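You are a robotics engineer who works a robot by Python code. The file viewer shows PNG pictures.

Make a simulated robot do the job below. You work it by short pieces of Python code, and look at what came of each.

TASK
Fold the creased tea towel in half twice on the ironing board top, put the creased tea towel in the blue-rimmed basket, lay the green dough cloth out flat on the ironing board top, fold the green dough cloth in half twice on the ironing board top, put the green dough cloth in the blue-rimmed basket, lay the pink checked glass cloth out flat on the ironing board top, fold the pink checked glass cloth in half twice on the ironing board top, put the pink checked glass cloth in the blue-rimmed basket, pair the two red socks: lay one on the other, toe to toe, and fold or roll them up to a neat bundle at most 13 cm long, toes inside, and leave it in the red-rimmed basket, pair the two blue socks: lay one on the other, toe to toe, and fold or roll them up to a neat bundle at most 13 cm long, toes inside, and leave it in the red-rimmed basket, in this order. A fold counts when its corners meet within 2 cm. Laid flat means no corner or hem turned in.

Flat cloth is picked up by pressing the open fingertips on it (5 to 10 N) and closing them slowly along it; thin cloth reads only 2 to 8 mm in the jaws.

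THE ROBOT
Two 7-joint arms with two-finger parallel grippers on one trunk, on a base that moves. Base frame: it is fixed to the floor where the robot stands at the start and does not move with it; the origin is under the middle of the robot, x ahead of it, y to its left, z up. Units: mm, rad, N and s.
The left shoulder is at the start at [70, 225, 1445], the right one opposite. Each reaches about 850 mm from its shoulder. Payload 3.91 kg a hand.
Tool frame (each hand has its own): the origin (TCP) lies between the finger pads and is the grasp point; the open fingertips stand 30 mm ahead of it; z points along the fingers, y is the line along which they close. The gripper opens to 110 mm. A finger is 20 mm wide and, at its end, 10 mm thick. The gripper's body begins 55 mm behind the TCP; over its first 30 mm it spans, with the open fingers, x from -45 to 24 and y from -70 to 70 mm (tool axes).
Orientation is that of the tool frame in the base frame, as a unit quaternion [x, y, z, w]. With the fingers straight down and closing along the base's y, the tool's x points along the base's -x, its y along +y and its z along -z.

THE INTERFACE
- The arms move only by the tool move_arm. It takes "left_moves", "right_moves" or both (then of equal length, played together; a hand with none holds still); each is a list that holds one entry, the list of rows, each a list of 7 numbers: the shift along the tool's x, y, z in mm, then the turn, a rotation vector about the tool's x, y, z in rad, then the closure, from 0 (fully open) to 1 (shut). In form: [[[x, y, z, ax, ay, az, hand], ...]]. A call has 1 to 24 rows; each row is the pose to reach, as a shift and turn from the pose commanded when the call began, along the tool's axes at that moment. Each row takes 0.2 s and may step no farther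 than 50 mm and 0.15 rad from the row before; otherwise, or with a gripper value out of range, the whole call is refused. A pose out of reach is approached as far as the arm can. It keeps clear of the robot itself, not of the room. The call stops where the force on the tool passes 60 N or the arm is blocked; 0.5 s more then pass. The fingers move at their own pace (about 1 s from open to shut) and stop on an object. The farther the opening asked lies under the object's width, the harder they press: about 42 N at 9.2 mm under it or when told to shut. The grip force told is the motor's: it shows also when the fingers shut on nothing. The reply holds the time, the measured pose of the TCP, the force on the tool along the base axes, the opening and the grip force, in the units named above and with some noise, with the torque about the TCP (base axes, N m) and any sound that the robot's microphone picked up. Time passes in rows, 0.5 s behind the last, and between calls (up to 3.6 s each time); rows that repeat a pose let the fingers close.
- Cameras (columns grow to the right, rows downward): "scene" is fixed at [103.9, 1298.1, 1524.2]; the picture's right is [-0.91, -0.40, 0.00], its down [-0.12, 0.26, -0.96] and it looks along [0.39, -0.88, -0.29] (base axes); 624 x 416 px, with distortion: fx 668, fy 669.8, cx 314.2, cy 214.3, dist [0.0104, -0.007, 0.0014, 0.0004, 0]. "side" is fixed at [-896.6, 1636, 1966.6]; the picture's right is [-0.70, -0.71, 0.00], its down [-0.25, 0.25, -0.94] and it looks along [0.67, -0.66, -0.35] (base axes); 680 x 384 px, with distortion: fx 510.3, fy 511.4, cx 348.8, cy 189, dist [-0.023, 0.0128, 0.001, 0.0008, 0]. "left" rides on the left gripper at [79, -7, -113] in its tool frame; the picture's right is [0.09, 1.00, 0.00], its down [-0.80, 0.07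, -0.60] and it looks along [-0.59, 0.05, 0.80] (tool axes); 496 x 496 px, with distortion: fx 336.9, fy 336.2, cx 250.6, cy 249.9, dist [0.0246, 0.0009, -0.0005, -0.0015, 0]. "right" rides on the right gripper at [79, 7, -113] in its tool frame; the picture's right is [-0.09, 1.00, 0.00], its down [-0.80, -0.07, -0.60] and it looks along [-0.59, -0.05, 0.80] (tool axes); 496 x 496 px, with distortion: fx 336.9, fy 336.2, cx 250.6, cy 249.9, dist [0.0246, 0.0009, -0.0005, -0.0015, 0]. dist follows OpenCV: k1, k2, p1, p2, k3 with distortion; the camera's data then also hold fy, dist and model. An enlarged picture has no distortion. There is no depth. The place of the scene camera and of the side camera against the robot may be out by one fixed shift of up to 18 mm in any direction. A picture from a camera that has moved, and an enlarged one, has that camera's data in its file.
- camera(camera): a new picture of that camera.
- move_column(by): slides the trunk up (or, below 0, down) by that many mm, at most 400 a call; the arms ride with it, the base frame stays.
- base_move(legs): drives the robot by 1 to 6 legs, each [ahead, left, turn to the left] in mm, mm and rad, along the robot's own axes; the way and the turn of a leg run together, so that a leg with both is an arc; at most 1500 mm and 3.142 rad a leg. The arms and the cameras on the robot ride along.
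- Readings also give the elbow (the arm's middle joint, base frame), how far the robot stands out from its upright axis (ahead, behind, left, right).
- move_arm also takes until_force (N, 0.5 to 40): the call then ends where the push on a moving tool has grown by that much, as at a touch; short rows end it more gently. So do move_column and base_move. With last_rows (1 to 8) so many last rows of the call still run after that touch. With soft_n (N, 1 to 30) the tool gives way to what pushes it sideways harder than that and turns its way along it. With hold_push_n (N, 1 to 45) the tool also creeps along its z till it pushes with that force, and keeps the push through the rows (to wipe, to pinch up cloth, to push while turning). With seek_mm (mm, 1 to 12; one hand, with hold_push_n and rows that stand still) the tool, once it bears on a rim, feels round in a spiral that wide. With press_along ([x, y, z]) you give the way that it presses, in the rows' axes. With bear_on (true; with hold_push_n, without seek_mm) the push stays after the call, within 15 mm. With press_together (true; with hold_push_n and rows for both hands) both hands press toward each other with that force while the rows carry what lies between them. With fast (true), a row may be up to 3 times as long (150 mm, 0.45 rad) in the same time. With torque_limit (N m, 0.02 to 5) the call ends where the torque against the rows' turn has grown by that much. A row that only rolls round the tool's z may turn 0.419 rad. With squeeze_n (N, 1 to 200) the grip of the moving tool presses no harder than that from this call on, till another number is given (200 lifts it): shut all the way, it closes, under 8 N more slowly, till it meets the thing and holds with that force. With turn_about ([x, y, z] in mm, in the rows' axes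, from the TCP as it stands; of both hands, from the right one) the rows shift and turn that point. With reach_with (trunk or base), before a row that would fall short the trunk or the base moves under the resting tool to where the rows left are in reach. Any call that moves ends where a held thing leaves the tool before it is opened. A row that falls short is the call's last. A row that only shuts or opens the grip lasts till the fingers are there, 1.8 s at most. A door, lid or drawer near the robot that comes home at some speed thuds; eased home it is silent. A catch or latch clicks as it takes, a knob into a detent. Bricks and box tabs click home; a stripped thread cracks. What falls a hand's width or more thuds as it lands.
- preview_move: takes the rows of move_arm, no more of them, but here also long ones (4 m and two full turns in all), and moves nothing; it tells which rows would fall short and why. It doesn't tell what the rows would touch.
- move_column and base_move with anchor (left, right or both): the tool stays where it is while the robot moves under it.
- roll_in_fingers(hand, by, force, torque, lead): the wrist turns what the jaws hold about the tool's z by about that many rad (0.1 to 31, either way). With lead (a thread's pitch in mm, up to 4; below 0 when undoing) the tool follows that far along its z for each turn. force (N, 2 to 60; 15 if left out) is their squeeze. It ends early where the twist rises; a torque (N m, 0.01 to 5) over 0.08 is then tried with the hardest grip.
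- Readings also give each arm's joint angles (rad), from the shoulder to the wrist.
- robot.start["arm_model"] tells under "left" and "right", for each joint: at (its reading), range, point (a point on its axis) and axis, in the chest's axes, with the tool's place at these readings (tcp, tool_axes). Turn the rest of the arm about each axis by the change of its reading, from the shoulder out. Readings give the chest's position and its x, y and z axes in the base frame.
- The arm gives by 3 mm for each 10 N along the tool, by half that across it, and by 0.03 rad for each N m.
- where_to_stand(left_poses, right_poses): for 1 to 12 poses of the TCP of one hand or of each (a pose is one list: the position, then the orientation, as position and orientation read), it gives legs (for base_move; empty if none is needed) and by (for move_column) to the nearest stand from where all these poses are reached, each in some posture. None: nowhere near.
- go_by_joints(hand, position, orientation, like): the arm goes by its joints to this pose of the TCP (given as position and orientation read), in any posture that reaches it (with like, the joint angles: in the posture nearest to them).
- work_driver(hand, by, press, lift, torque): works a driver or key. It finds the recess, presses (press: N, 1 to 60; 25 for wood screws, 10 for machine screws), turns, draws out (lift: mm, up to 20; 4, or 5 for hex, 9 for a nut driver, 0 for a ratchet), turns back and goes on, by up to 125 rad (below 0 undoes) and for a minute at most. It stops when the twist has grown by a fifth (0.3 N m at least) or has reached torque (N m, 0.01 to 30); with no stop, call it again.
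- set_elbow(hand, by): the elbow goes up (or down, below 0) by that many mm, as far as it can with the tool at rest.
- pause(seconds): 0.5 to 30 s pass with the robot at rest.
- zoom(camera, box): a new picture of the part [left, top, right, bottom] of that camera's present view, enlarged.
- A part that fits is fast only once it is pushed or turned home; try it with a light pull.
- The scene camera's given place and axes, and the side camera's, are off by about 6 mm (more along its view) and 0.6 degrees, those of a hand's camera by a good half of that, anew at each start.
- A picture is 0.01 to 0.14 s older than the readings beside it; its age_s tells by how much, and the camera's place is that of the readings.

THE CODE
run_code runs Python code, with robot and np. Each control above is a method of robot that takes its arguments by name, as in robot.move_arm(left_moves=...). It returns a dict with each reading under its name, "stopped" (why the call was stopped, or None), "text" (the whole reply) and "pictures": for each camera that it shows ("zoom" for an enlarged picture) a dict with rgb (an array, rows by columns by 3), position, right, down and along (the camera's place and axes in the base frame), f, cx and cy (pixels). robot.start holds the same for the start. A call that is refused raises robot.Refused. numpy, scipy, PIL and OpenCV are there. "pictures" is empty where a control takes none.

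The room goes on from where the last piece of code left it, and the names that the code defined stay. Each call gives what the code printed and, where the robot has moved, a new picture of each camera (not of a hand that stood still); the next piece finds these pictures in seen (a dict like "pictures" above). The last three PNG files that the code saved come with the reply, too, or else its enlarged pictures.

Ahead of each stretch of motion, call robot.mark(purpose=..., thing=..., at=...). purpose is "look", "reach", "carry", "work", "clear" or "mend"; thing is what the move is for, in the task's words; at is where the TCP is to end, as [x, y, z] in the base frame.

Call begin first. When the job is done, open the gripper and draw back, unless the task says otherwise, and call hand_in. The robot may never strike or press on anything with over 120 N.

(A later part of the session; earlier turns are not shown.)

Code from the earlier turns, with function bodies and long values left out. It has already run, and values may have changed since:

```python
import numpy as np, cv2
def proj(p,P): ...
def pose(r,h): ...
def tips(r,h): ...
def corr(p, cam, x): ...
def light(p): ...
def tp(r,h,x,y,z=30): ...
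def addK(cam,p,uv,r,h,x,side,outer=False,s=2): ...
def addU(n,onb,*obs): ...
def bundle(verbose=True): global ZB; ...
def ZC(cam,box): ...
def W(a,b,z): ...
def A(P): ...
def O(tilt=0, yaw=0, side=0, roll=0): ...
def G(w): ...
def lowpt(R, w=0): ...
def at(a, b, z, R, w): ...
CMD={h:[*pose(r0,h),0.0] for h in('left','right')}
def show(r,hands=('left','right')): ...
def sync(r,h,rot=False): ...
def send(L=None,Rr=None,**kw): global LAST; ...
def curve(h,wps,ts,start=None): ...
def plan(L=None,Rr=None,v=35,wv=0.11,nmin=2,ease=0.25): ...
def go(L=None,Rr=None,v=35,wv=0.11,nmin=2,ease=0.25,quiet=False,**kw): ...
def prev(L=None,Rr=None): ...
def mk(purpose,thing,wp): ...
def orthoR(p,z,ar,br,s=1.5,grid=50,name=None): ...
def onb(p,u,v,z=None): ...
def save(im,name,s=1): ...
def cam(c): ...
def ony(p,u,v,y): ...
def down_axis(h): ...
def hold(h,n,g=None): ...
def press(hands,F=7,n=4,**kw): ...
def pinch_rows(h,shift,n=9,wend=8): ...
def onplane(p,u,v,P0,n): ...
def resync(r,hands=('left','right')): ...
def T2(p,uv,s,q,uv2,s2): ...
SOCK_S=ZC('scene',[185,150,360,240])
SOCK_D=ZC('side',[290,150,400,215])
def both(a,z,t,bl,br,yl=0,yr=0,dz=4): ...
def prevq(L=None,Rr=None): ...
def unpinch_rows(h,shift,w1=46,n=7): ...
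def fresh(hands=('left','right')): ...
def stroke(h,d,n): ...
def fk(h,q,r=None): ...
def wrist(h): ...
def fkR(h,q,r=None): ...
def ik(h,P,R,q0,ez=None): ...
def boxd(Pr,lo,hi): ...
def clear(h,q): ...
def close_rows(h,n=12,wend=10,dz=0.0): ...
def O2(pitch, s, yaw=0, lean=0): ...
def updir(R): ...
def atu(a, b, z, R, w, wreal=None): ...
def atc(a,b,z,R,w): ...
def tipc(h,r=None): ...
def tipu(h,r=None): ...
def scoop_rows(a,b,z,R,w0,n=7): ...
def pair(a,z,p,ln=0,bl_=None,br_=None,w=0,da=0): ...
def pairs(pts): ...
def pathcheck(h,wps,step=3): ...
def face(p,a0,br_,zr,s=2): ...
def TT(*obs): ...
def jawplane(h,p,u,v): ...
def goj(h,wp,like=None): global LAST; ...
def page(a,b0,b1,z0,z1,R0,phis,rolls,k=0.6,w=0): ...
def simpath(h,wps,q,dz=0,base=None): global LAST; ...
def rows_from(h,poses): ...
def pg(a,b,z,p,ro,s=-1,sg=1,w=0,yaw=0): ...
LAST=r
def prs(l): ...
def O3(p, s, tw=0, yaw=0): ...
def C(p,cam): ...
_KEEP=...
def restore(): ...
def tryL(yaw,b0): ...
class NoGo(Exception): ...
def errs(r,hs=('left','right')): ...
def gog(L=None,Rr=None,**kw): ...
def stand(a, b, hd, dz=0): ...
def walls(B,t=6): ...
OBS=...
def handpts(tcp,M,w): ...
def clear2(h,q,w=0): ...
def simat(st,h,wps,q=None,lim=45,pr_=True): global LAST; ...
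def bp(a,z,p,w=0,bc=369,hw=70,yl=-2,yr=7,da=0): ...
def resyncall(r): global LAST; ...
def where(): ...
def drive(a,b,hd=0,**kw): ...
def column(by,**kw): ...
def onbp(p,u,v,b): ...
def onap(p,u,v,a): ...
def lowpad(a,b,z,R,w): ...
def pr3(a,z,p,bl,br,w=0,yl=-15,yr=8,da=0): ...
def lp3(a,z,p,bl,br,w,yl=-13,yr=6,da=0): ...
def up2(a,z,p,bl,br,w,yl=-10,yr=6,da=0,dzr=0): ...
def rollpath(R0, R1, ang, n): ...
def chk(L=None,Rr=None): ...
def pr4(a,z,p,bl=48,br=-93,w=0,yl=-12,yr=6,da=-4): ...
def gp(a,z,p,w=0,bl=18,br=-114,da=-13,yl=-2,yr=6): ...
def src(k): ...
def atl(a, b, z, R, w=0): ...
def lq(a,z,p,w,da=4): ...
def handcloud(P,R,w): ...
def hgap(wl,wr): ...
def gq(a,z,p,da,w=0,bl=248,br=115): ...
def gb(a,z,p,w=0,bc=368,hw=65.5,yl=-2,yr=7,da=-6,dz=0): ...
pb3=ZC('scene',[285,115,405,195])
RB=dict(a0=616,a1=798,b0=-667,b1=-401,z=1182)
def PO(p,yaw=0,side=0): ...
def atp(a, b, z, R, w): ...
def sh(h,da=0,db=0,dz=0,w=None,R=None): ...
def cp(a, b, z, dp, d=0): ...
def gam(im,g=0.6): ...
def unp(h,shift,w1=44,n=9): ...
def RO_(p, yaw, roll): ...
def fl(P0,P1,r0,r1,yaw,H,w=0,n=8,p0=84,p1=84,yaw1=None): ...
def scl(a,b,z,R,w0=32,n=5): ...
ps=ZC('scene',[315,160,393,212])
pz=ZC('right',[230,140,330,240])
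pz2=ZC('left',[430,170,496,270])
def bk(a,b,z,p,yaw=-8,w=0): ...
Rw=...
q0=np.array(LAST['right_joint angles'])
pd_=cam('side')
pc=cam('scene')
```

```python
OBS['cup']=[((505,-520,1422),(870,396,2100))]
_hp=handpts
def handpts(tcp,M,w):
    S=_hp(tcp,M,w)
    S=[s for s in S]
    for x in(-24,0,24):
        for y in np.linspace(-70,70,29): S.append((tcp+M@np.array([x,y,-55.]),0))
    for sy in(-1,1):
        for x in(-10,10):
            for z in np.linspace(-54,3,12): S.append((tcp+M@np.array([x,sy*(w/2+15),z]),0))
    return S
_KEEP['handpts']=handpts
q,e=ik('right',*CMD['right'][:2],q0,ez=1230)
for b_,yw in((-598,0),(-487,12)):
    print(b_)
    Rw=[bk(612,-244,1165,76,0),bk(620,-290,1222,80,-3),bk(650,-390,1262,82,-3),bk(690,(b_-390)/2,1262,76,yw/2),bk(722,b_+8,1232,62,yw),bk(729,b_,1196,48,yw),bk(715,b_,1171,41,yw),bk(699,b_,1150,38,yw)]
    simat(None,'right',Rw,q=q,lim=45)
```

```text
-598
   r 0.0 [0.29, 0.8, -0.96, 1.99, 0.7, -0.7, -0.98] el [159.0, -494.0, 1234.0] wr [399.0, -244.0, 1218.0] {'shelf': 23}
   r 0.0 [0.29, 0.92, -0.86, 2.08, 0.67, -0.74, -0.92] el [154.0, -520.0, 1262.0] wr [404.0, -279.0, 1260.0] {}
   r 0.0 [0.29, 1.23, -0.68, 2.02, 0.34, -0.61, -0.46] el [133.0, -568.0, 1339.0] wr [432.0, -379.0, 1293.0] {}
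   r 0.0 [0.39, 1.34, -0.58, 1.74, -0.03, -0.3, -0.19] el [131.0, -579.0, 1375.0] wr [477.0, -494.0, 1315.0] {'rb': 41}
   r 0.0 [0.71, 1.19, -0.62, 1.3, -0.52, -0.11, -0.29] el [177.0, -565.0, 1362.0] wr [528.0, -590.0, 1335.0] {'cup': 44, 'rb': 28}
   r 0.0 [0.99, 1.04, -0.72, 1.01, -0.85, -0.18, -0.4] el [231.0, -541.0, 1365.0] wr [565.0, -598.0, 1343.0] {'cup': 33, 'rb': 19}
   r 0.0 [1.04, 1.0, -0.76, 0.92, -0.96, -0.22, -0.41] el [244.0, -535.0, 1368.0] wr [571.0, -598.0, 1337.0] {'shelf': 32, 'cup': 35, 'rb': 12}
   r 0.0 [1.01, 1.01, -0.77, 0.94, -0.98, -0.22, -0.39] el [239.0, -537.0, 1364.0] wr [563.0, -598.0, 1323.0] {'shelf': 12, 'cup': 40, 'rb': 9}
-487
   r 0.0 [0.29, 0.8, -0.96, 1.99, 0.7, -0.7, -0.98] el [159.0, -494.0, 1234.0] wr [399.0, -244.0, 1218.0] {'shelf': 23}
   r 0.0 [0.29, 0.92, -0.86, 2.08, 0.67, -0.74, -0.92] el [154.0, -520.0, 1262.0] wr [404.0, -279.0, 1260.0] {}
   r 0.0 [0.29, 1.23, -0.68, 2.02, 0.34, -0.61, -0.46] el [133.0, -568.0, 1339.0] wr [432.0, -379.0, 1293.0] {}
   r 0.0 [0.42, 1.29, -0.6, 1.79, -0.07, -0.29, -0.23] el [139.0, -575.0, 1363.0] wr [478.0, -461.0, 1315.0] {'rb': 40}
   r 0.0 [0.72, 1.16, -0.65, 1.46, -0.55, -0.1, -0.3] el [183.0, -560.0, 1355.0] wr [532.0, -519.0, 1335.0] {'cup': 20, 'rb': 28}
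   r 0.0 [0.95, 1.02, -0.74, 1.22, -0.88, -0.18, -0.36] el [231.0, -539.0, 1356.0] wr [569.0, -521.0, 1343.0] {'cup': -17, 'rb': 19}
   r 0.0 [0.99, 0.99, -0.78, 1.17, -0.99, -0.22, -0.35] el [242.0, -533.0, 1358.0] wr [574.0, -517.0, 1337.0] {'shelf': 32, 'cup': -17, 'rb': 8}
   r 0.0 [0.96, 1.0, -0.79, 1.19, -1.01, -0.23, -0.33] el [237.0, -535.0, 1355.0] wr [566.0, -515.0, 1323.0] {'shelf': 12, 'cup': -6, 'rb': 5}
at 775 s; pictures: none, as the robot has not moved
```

```python
b_=-598; yw=0
Rw=[bk(611,-244,1165,76,0),bk(620,-290,1222,80,-3),bk(650,-390,1262,82,-3),bk(690,-500,1262,76,0),bk(718,b_+6,1240,64,yw)]
Rw2=[bk(729,b_,1196,48,yw),bk(715,b_,1171,41,yw),bk(699,b_,1150,38,yw)]
simat(None,'right',Rw+Rw2,lim=45); print(prevq(None,Rw+Rw2))
fresh(['right'])
mk('carry','bundle of red socks',Rw2[-1])
r=gog(None,Rw[:2],v=18)
ps=ZC('scene',[315,135,405,195]); save(gam(ps,.55),'s2.png',2)
pz=ZC('right',[100,0,440,340]); save(gam(pz),'s3.png',2)
```

```text
r 0.0 [1.08, 0.94, -1.9, 1.98, 0.9, -0.91, -0.56] el [253.0, -521.0, 1347.0] wr [398.0, -244.0, 1218.0] {'shelf': 23}
   r 0.0 [1.15, 1.08, -1.86, 2.06, 0.85, -0.9, -0.54] el [227.0, -546.0, 1373.0] wr [404.0, -279.0, 1260.0] {}
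   r 0.0 [1.25, 1.35, -1.77, 2.01, 0.48, -0.67, -0.24] el [166.0, -578.0, 1412.0] wr [432.0, -379.0, 1293.0] {}
   r 0.0 [1.35, 1.43, -1.69, 1.73, 0.1, -0.29, -0.01] el [145.0, -584.0, 1427.0] wr [477.0, -500.0, 1315.0] {'rb': 41}
   r 0.0 [1.45, 1.34, -1.66, 1.35, -0.24, -0.01, 0.02] el [174.0, -577.0, 1430.0] wr [520.0, -592.0, 1336.0] {'rb': 33}
   r 0.0 [1.54, 1.14, -1.71, 1.08, -0.58, 0.08, 0.01] el [230.0, -554.0, 1436.0] wr [565.0, -598.0, 1343.0] {'cup': 16, 'rb': 19}
   r 0.0 [1.55, 1.09, -1.74, 1.01, -0.69, 0.11, 0.01] el [243.0, -546.0, 1437.0] wr [571.0, -598.0, 1337.0] {'shelf': 32, 'cup': 15, 'rb': 12}
   r 0.0 [1.54, 1.1, -1.75, 1.03, -0.71, 0.11, 0.01] el [240.0, -548.0, 1434.0] wr [564.0, -598.0, 1323.0] {'shelf': 12, 'cup': 22, 'rb': 9}
ok
right tip [ 620.5 -290.1 1222. ] err [ 0.6 -0.1 -0. ] 0.003 w 6.8 gf 18.5 F [-2.  -0.7 -0.4] elb [ 226. -546. 1374.] q [ 1.15  1.09 -1.86  2.07  0.87 -0.9  -0.56]
t 776.9 stopped None chest z 1443.4 []
at 778 s; pictures: scene, right, side, s2.png, s3.png
```

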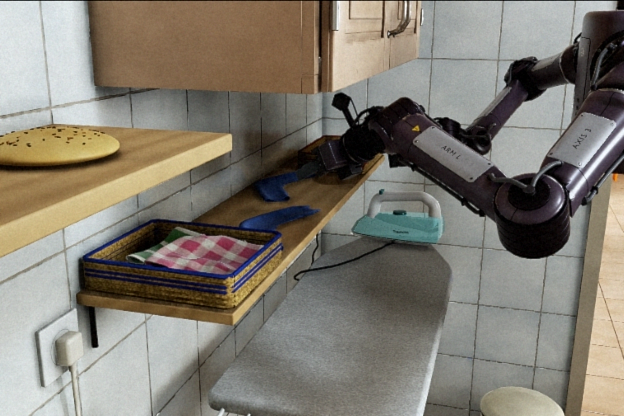

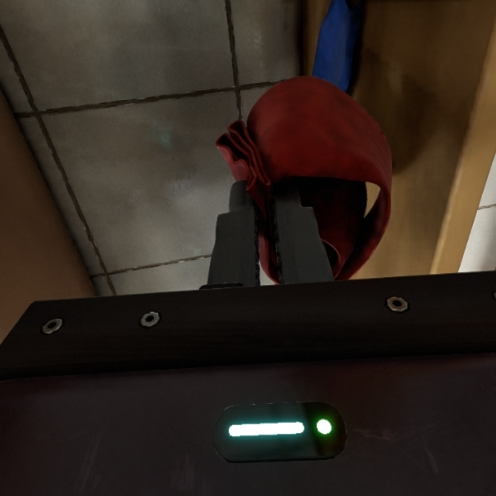

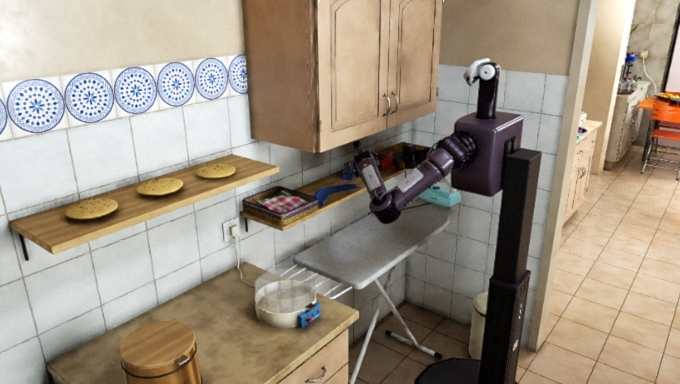

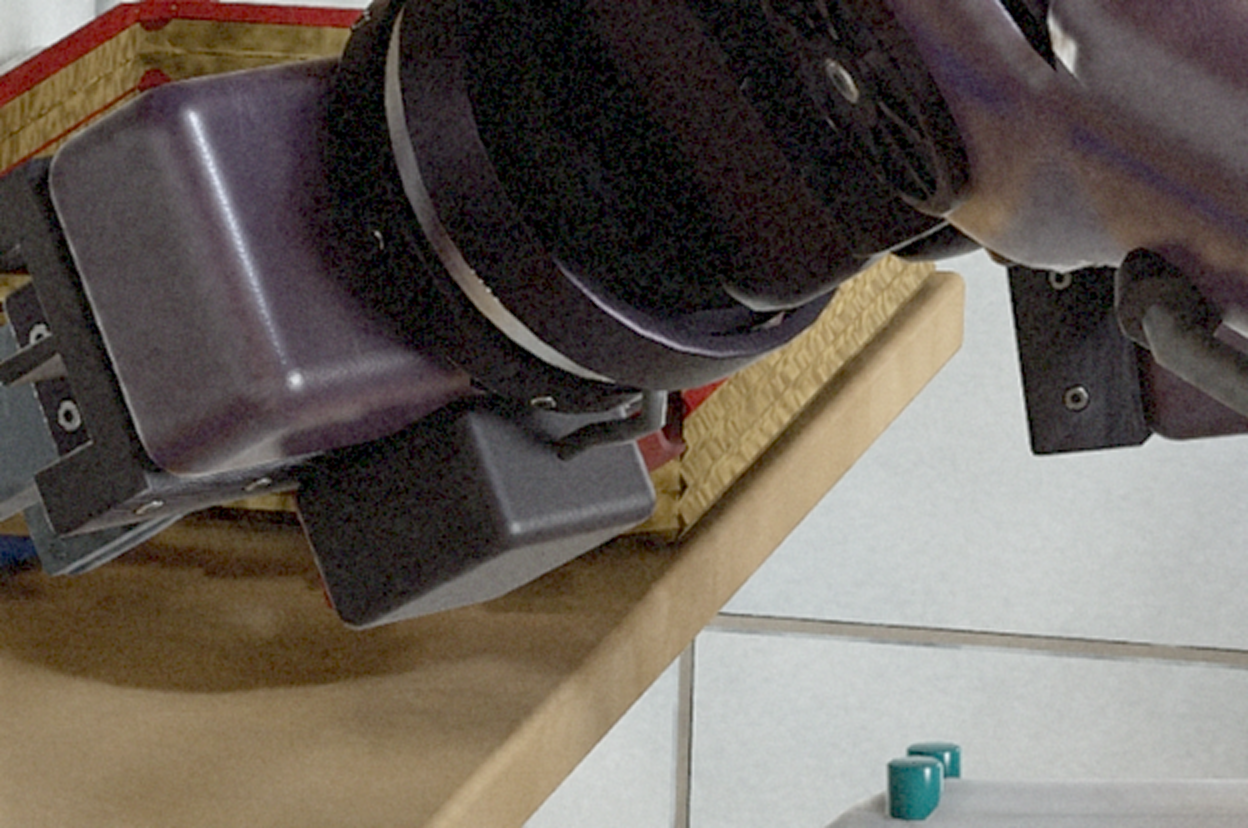

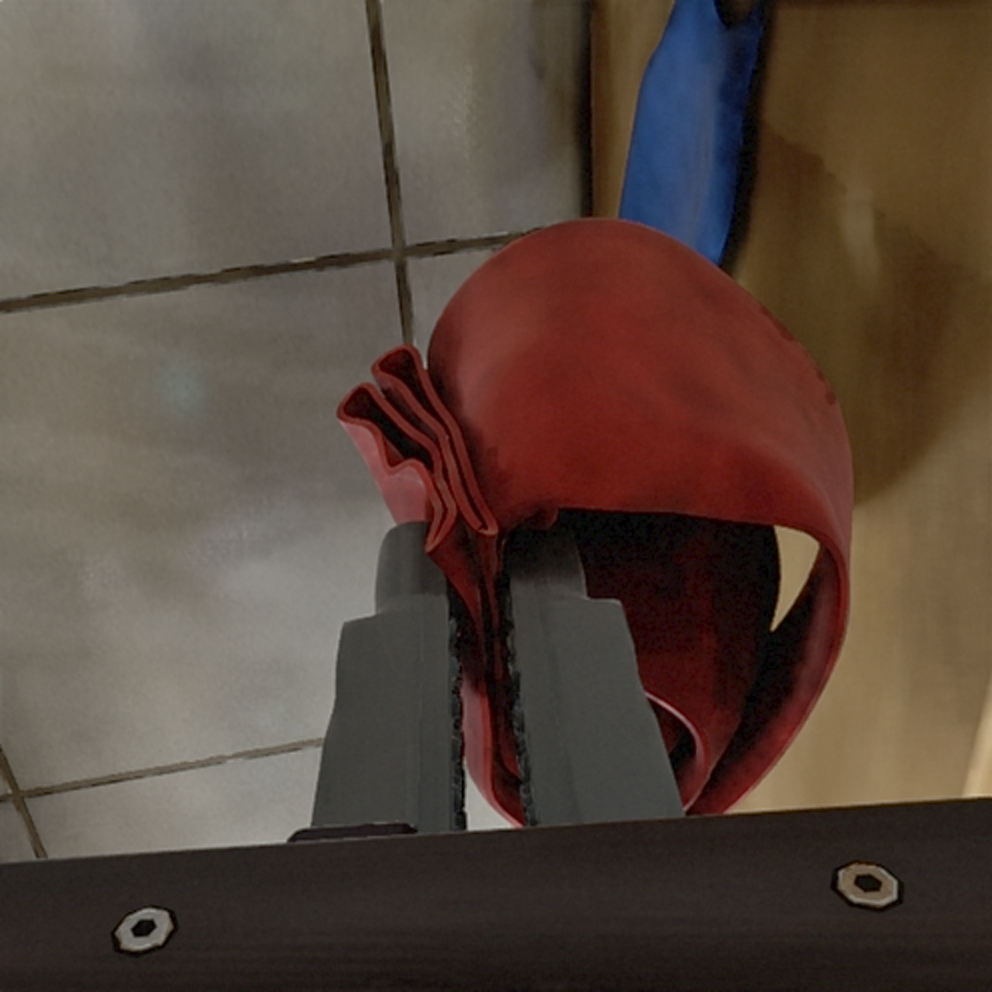

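```python
Rw=[bk(636,-345,1262,82,-2),bk(662,-430,1274,83,-1),bk(682,-520,1272,82,0),bk(688,-592,1262,80,0)]
Rw2=[bk(691,-594,1225,79,0),bk(692,-594,1200,78,0),bk(692,-594,1180,66,0),bk(693,-594,1167,54,0),bk(694,-594,1159,45,0)]
print(prevq(None,Rw+Rw2)); simat(None,'right',Rw+Rw2,lim=45)
r=gog(None,Rw,v=28)
print(clear2('right',np.array(r['right_joint angles']),7))
pr=cam('right'); save(gam(pr),'s1.png',2)
pd_=ZC('side',[372,125,452,170]); save(gam(pd_,.7),'s2.png',2)
ps=ZC('scene',[285,110,390,180]); save(gam(ps,.6),'s3.png',2)
```

```text
ok
   r 0.0 [1.23, 1.28, -1.79, 2.08, 0.58, -0.76, -0.34] el [183.0, -572.0, 1404.0] wr [418.0, -337.0, 1293.0] {}
   r 0.0 [1.28, 1.42, -1.75, 1.94, 0.39, -0.51, -0.16] el [148.0, -583.0, 1421.0] wr [444.0, -426.0, 1301.0] {}
   r 0.0 [1.31, 1.47, -1.72, 1.71, 0.29, -0.24, -0.05] el [135.0, -586.0, 1427.0] wr [464.0, -520.0, 1303.0] {'rb': 43}
   r 0.0 [1.31, 1.46, -1.72, 1.51, 0.24, -0.04, 0.01] el [136.0, -586.0, 1427.0] wr [471.0, -592.0, 1300.0] {'rb': 35}
   r 0.0 [1.25, 1.4, -1.76, 1.43, 0.31, -0.03, 0.02] el [151.0, -582.0, 1418.0] wr [475.0, -594.0, 1267.0] {'shelf': 44, 'rb': 20}
   r 0.0 [1.22, 1.36, -1.78, 1.38, 0.35, -0.03, 0.03] el [161.0, -579.0, 1411.0] wr [477.0, -594.0, 1246.0] {'shelf': 24, 'rb': 14}
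   r 0.0 [1.32, 1.36, -1.75, 1.39, 0.01, -0.02, 0.04] el [163.0, -580.0, 1419.0] wr [491.0, -594.0, 1269.0] {'shelf': 31, 'rb': 12}
   r 0.0 [1.42, 1.31, -1.74, 1.32, -0.32, 0.01, 0.04] el [182.0, -574.0, 1426.0] wr [515.0, -594.0, 1296.0] {'shelf': 27, 'rb': 14}
   r 0.0 [1.5, 1.22, -1.74, 1.2, -0.55, 0.05, 0.04] el [208.0, -565.0, 1431.0] wr [538.0, -594.0, 1315.0] {'shelf': 20, 'cup': 35, 'rb': 14}
right tip [ 688.4 -591.8 1261.9] err [ 0.4  0.3 -0.1] 0.003 w 6.8 gf 18.3 F [-1.2 -1.2  0.2] elb [ 130. -586. 1426.] q [ 1.21  1.48 -1.61  1.52  0.23 -0.05 -0.01]
t 781.5 stopped None chest z 1443.4 []
{'shelf': 81, 'cup': 74, 'bread': 1053, 'bb': 807, 'wall': 168, 'board': 330, 'rb': 39, 'side': 180}
at 782 s; pictures: scene, right, side, s1.png, s2.png, s3.png
```

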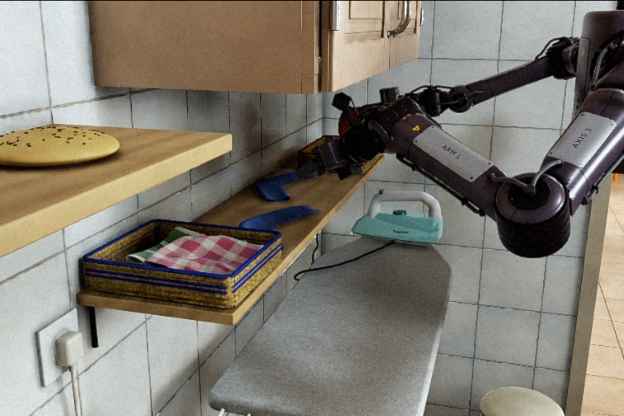

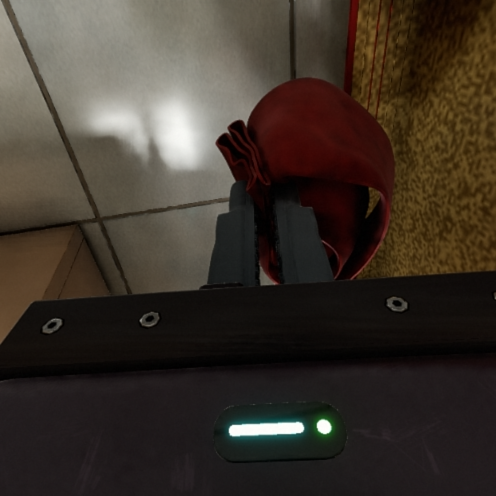

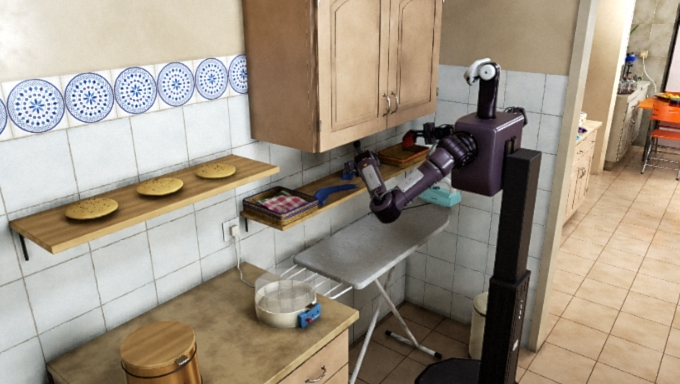

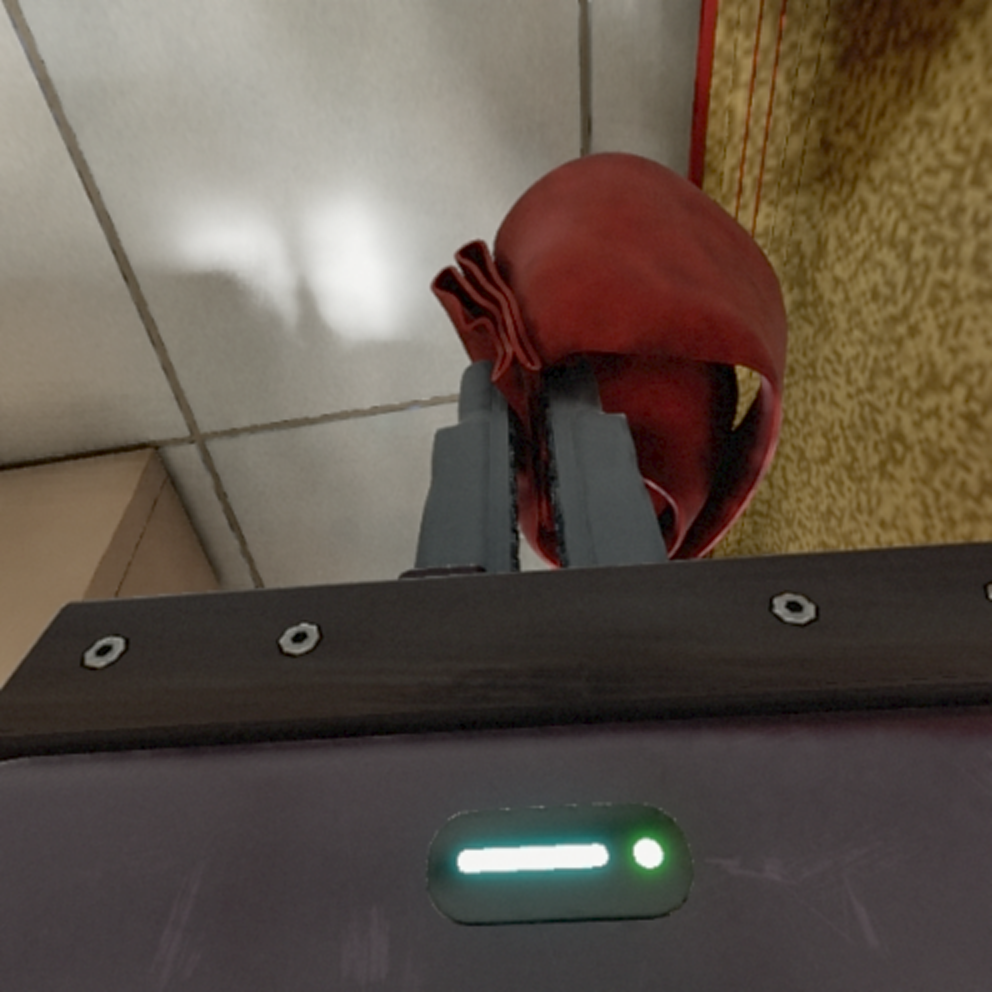

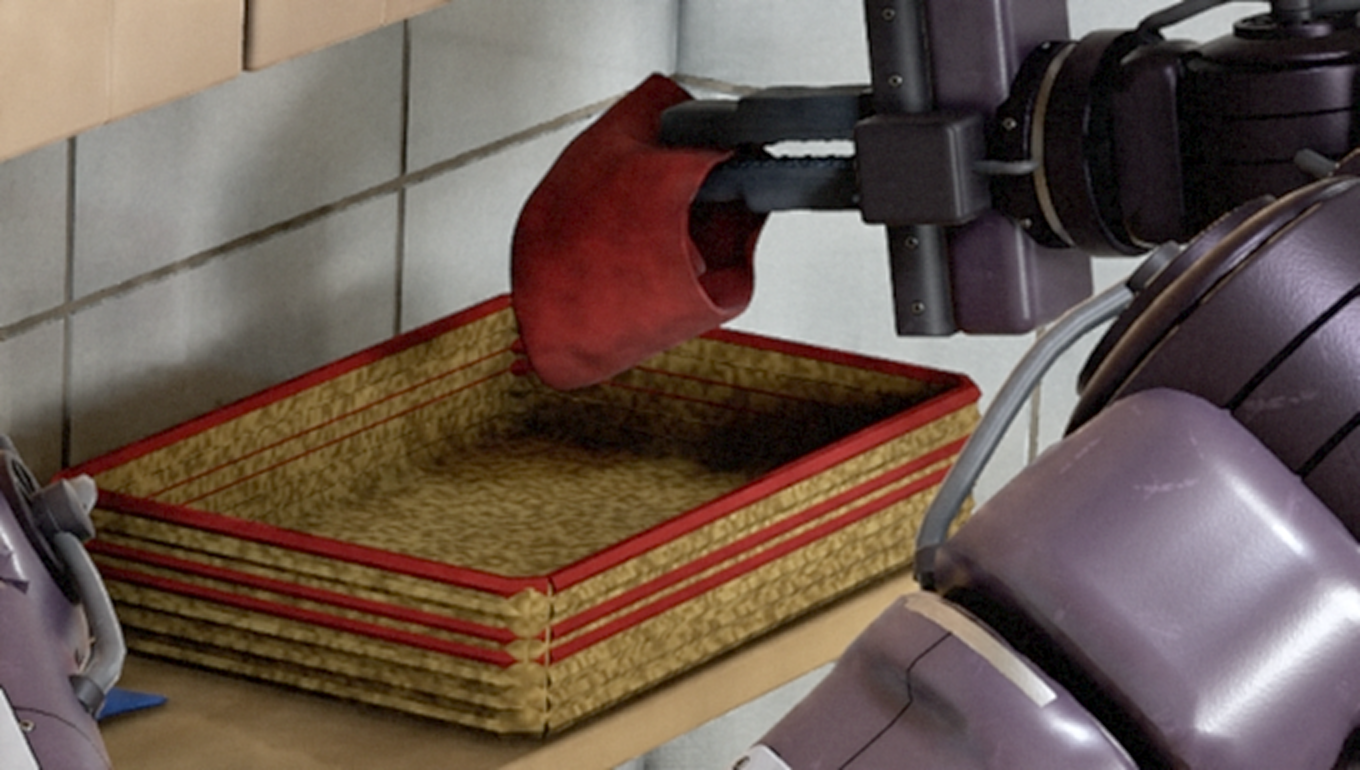

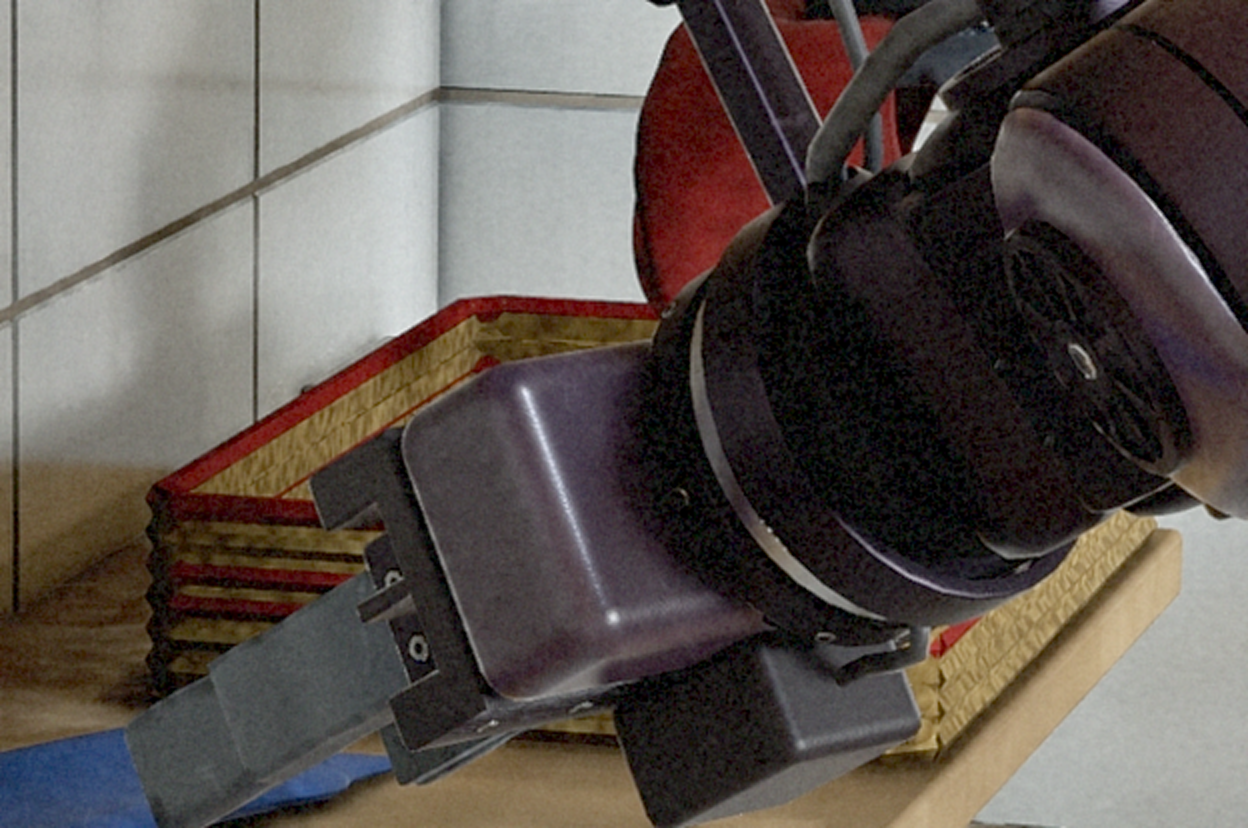

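```python
print('near-left',TT((pd_,548/2,582/2),(pb3,825/2,418/2)),'near-right',TT((pd_,977/2,385/2),(pb3,1016/2,245/2)))
print('on z',onb(pd_,548/2,578/2,1182),onb(pd_,975/2,380/2,1182))
print('ring low',onbp(pd_,565/2,388/2,-580),onbp(pd_,735/2,320/2,-580), 'tip check',proj(pd_,W(*tipu('right')))*2)
print('cupboard end',onap(pr,157/2,447/2,857))
print('far rim',onb(pr,708/2,20/2,1182))
```

```text
near-left (array([ 617.5, -406.2, 1180.2]), [0.3, 0.3]) near-right (array([ 616.8, -671.3, 1180.1]), [0.3, 0.3])
on z [ 616.1 -403.8 1182. ] [ 617.5 -671.  1182. ]
ring low [ 716.6 -580.  1182.7] [ 655.7 -580.  1215.9] tip check [[670.05458094 144.31864049]]
cupboard end [ 857.  -507.7 1419.7]
far rim [ 787.1 -657.2 1182. ]
at 782 s; pictures: none, as the robot has not moved
```

```python
RB.update(b0=-672,b1=-400); OBS['rb']=walls(RB); OBS['cup']=[((505,-510,1420),(870,396,2100))]
b_=-604
Rw=[bk(692,b_,1236,86,0),bk(693,b_,1212,87,0),bk(692,b_,1199,81,0),bk(689,b_,1185,68,0),bk(686,b_,1172,55,0),bk(684,b_,1161,44,0)]
print(prevq(None,Rw)); l,r_=plan(None,Rw,v=12,wv=0.08); simat(None,'right',r_[::2]+r_[-1:],lim=30)
```

```text
ok
   r 0.0 [1.19, 1.45, -1.62, 1.49, 0.26, -0.03, -0.01] el [137.0, -587.0, 1422.0] wr [472.0, -595.0, 1293.0] {}
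   r 0.0 [1.13, 1.4, -1.64, 1.4, 0.42, -0.0, 0.01] el [150.0, -584.0, 1411.0] wr [472.0, -603.0, 1263.0] {'rb': 16}
   r 0.0 [1.07, 1.34, -1.66, 1.32, 0.54, 0.0, 0.02] el [163.0, -579.0, 1398.0] wr [473.0, -604.0, 1234.0] {'shelf': 25, 'rb': 11}
   r 0.0 [1.08, 1.34, -1.67, 1.32, 0.46, 0.01, 0.03] el [164.0, -579.0, 1399.0] wr [474.0, -604.0, 1230.0] {'shelf': 16, 'rb': 12}
   r 0.0 [1.15, 1.37, -1.65, 1.37, 0.23, 0.0, 0.01] el [157.0, -582.0, 1409.0] wr [479.0, -604.0, 1251.0] {'shelf': 26, 'rb': 12}
   r 0.0 [1.23, 1.38, -1.63, 1.38, -0.02, 0.0, 0.01] el [158.0, -582.0, 1416.0] wr [488.0, -604.0, 1273.0] {'rb': 13}
   r 0.0 [1.31, 1.35, -1.62, 1.35, -0.26, 0.01, 0.0] el [167.0, -580.0, 1420.0] wr [501.0, -604.0, 1293.0] {'rb': 13}
   r 0.0 [1.38, 1.3, -1.61, 1.27, -0.49, 0.03, -0.0] el [185.0, -575.0, 1423.0] wr [519.0, -604.0, 1310.0] {'shelf': 26, 'rb': 14}
   r 0.0 [1.43, 1.24, -1.62, 1.21, -0.62, 0.04, -0.01] el [200.0, -569.0, 1425.0] wr [531.0, -604.0, 1319.0] {'shelf': 22, 'rb': 15}
   r 0.0 [1.43, 1.24, -1.62, 1.21, -0.62, 0.04, -0.01] el [200.0, -569.0, 1425.0] wr [531.0, -604.0, 1319.0] {'shelf': 22, 'rb': 15}
at 782 s; pictures: scene, side
```

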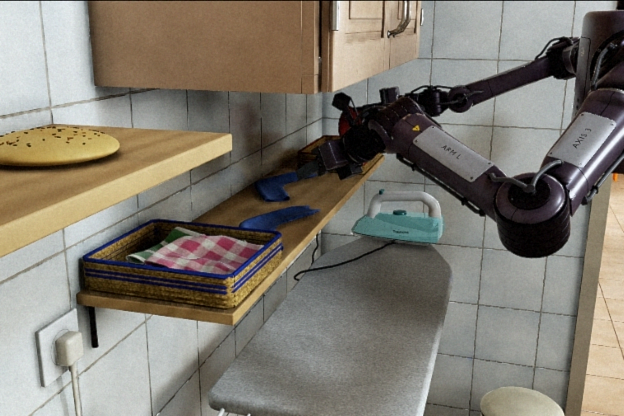

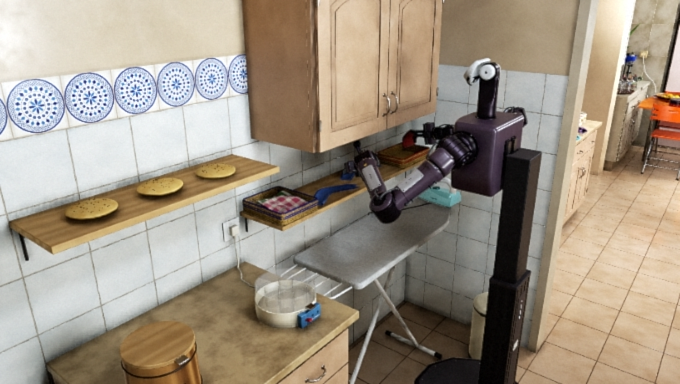

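```python
fresh(['right'])
r=gog(None,Rw,v=12,wv=0.08)
pr=cam('right'); save(gam(pr),'s1.png',2)
pd_=ZC('side',[380,135,440,169]); save(gam(pd_,.7),'s2.png',2)
```

```text
right tip [ 684.3 -604.7 1161.1] err [ 0.3 -0.6  0. ] 0.005 w 6.8 gf 17.3 F [-2.4 -0.4 -0.9] elb [ 195. -569. 1435.] q [ 1.53  1.26 -1.75  1.23 -0.58  0.06  0.02]
t 785.8 stopped None chest z 1442.7 []
at 786 s; pictures: scene, right, side, s1.png, s2.png
```

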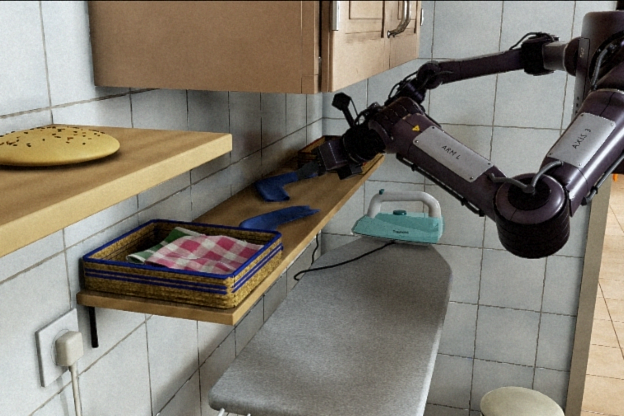

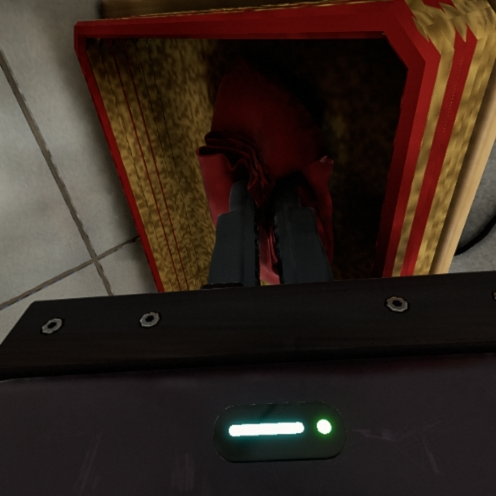

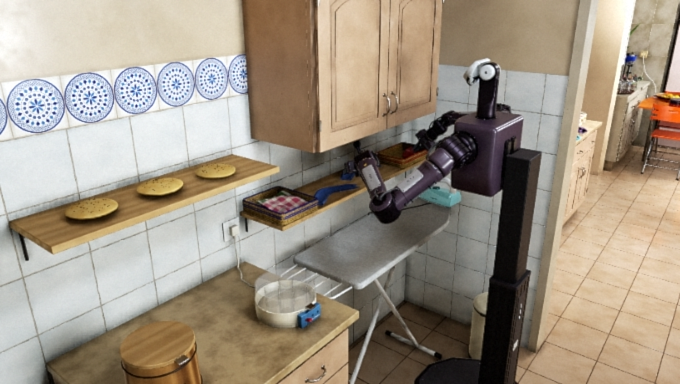

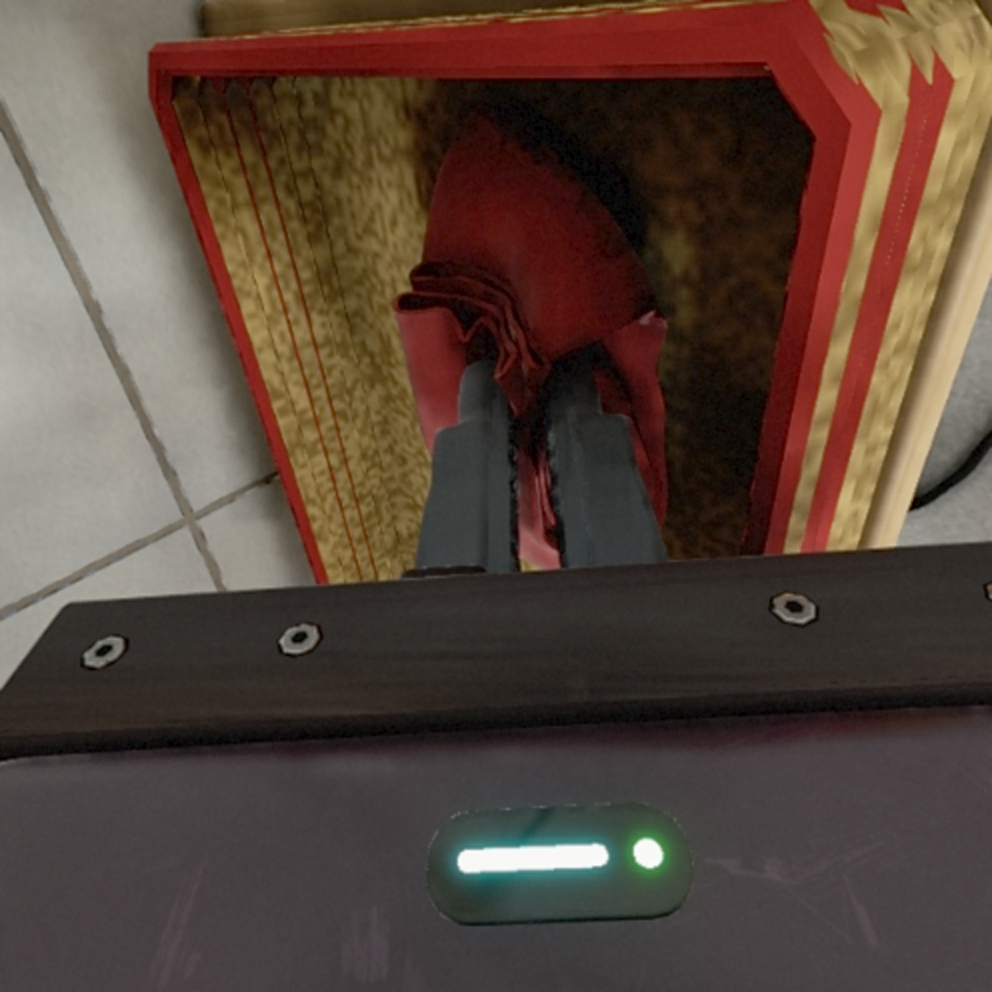

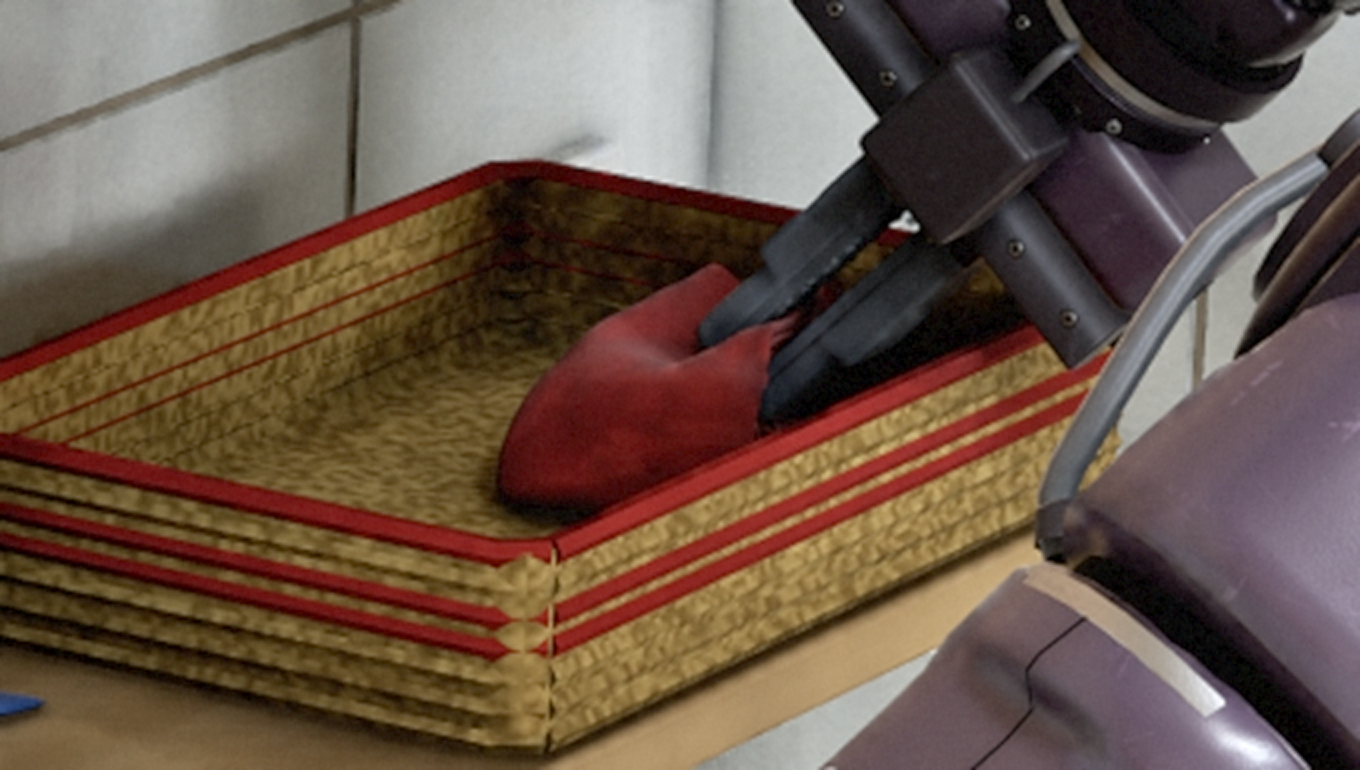

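```python
R8=RO_(40,0,90)
Rw=[lowpad(671,b_,1159,RO_(38,0,90),24),lowpad(660,b_,1173,RO_(38,0,90),24),lowpad(645,b_,1194,RO_(41,0,90),24),lowpad(632,b_+6,1218,RO_(50,0,90),24)]
simat(None,'right',[lowpad(680,b_,1155,R8,7)]+Rw,lim=30); print(prevq(None,Rw))
r=gog(None,[lowpad(680,b_,1155,R8,7)[:2]+(1.0,)],v=5,quiet=True)
mk('clear','bundle of red socks',Rw[-1])
r=send(None,[(lowpad(680,b_,1155,R8,w0)[0],R8,G(w1)) for w0,w1 in((7,16),(11,24),(19,24),(24,24))])
r=gog(None,Rw,v=10)
pr=cam('right'); save(gam(pr,.5),'s1.png',2)
pd_=ZC('side',[380,135,440,169]); save(gam(pd_,.7),'s2.png',2)
```

```text
r 0.0 [1.55, 1.2, -1.76, 1.15, -0.68, 0.08, 0.02] el [214.0, -564.0, 1436.0] wr [541.0, -604.0, 1326.0] {'shelf': 17, 'rb': 12}
   r 0.0 [1.59, 1.18, -1.76, 1.14, -0.75, 0.09, 0.01] el [219.0, -562.0, 1441.0] wr [545.0, -604.0, 1340.0] {'shelf': 21, 'cup': 28, 'rb': 9}
   r 0.0 [1.62, 1.23, -1.75, 1.2, -0.79, 0.07, 0.01] el [206.0, -568.0, 1445.0] wr [534.0, -604.0, 1354.0] {'cup': 27, 'rb': 10}
   r 0.0 [1.65, 1.33, -1.73, 1.33, -0.78, 0.03, 0.02] el [177.0, -578.0, 1446.0] wr [510.0, -604.0, 1368.0] {'rb': 16}
   r 0.0 [1.64, 1.49, -1.73, 1.53, -0.61, -0.02, 0.03] el [129.0, -589.0, 1442.0] wr [471.0, -598.0, 1369.0] {'rb': 29}
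ok
right tip [ 639.8 -598.2 1227.2] err [ 0.  -0.1  0. ] 0.004 w 23.8 gf 0.1 F [-1.9  0.4 -2.1] elb [ 124. -588. 1442.] q [ 1.6   1.51 -1.68  1.54 -0.61 -0.03  0.03]
t 790.6 stopped None chest z 1442.7 []
at 791 s; pictures: scene, right, side, s1.png, s2.png
```

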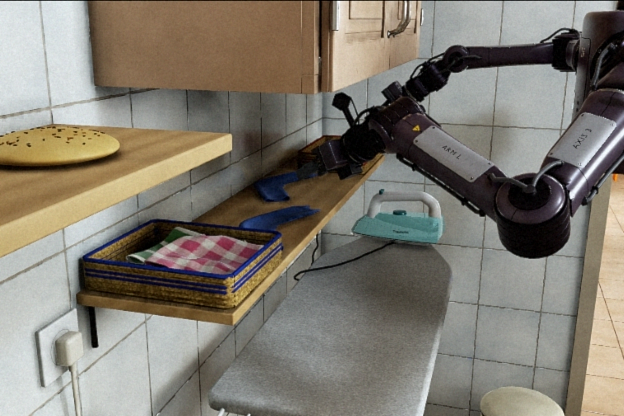

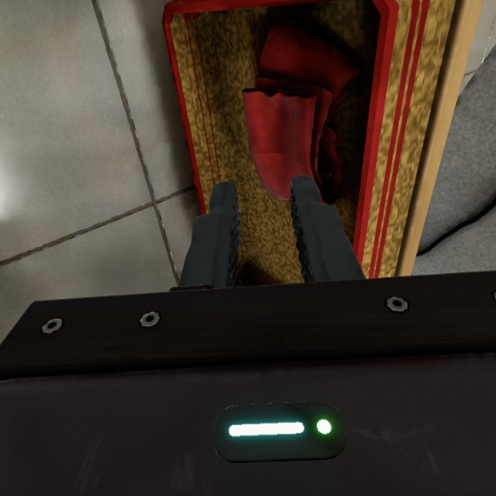

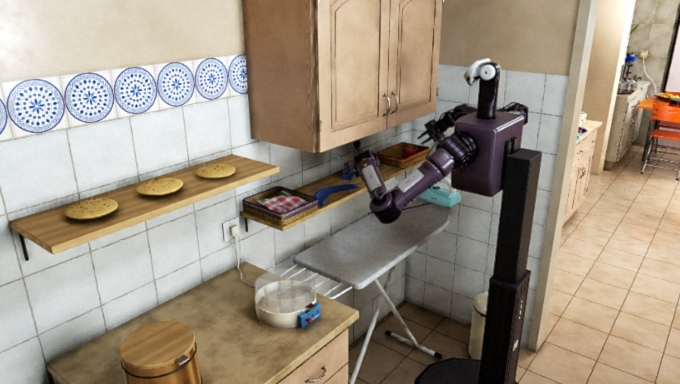

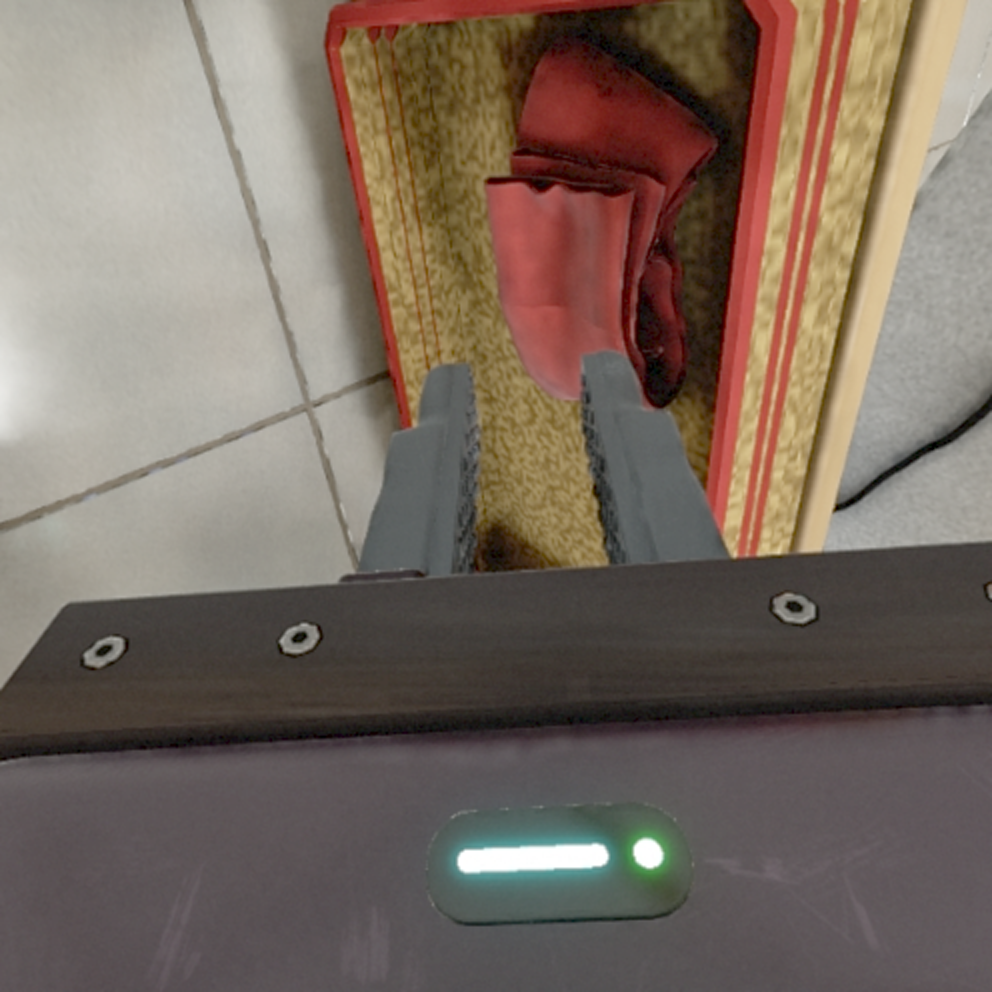

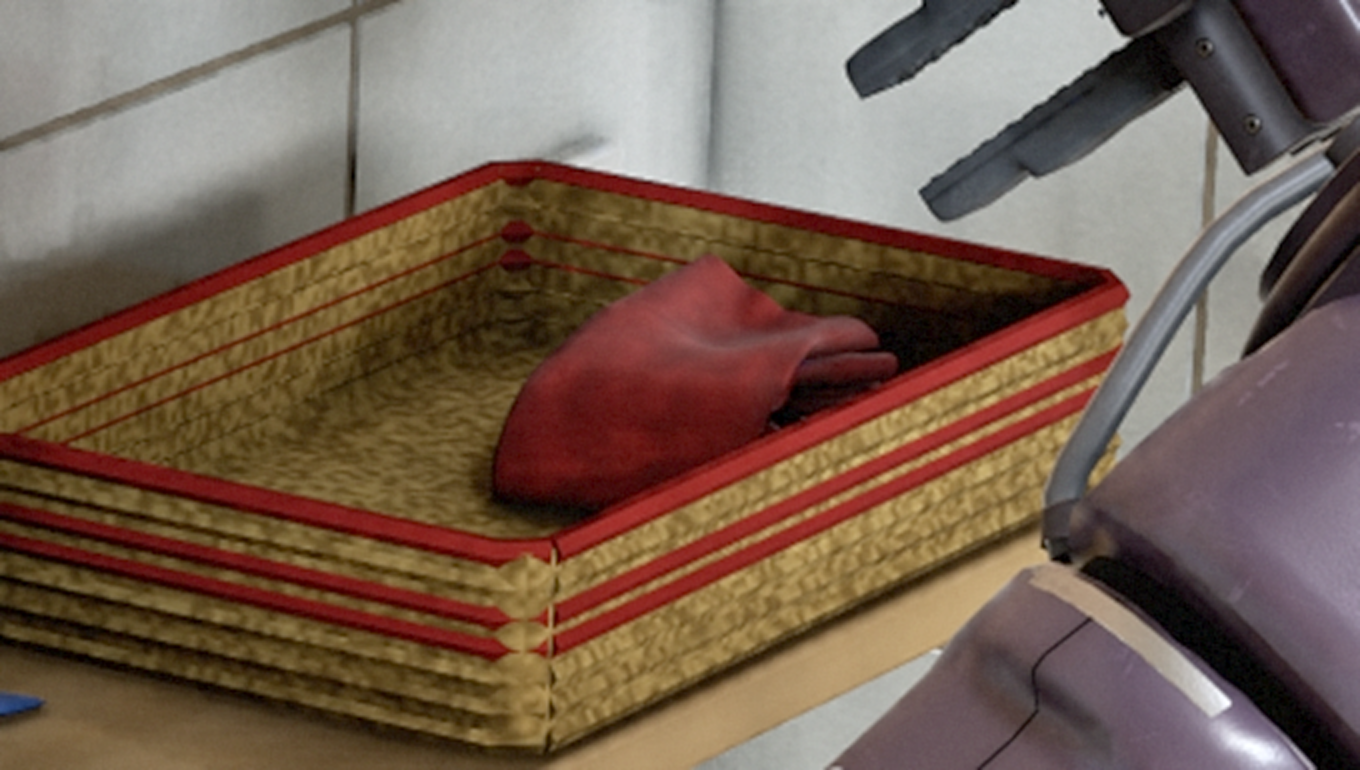

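```python
pz=ZC('right',[220,0,420,220]); save(gam(pz,.45),'s1.png',2)
print('cuff far',TT((pr,486/2,182/2),(pd_,712/2,256/2)),'cuff near',TT((pr,634/2,192/2),(pd_,876/2,335/2)))
for nm,(u,v) in(('f1 back',(570,40)),('f1 front',(718,145)),('f2 back',(565,400)),('f2 front',(662,408))): print(nm,onb(pr,u/2,v/2,1148))
print('f2 back tri',TT((pr,565/2,400/2),(pd_,494/2,470/2)))
ps=ZC('scene',[290,125,400,195]); save(gam(ps,.6),'s2.png',2)
```

```text
cuff far (array([ 707.9, -630.7, 1181.1]), [0.4, 0.4]) cuff near (array([ 660.4, -629.9, 1168.9]), [0.6, 0.6])
f1 back [ 703.9 -662.9 1148. ]
f1 front [ 649.1 -638.3 1148. ]
f2 back [ 712.6 -539.9 1148. ]
f2 front [ 662.6 -554.2 1148. ]
f2 back tri (array([ 712.8, -539.7, 1147.6]), [0.2, 0.2])
at 791 s; pictures: s1.png, s2.png
```

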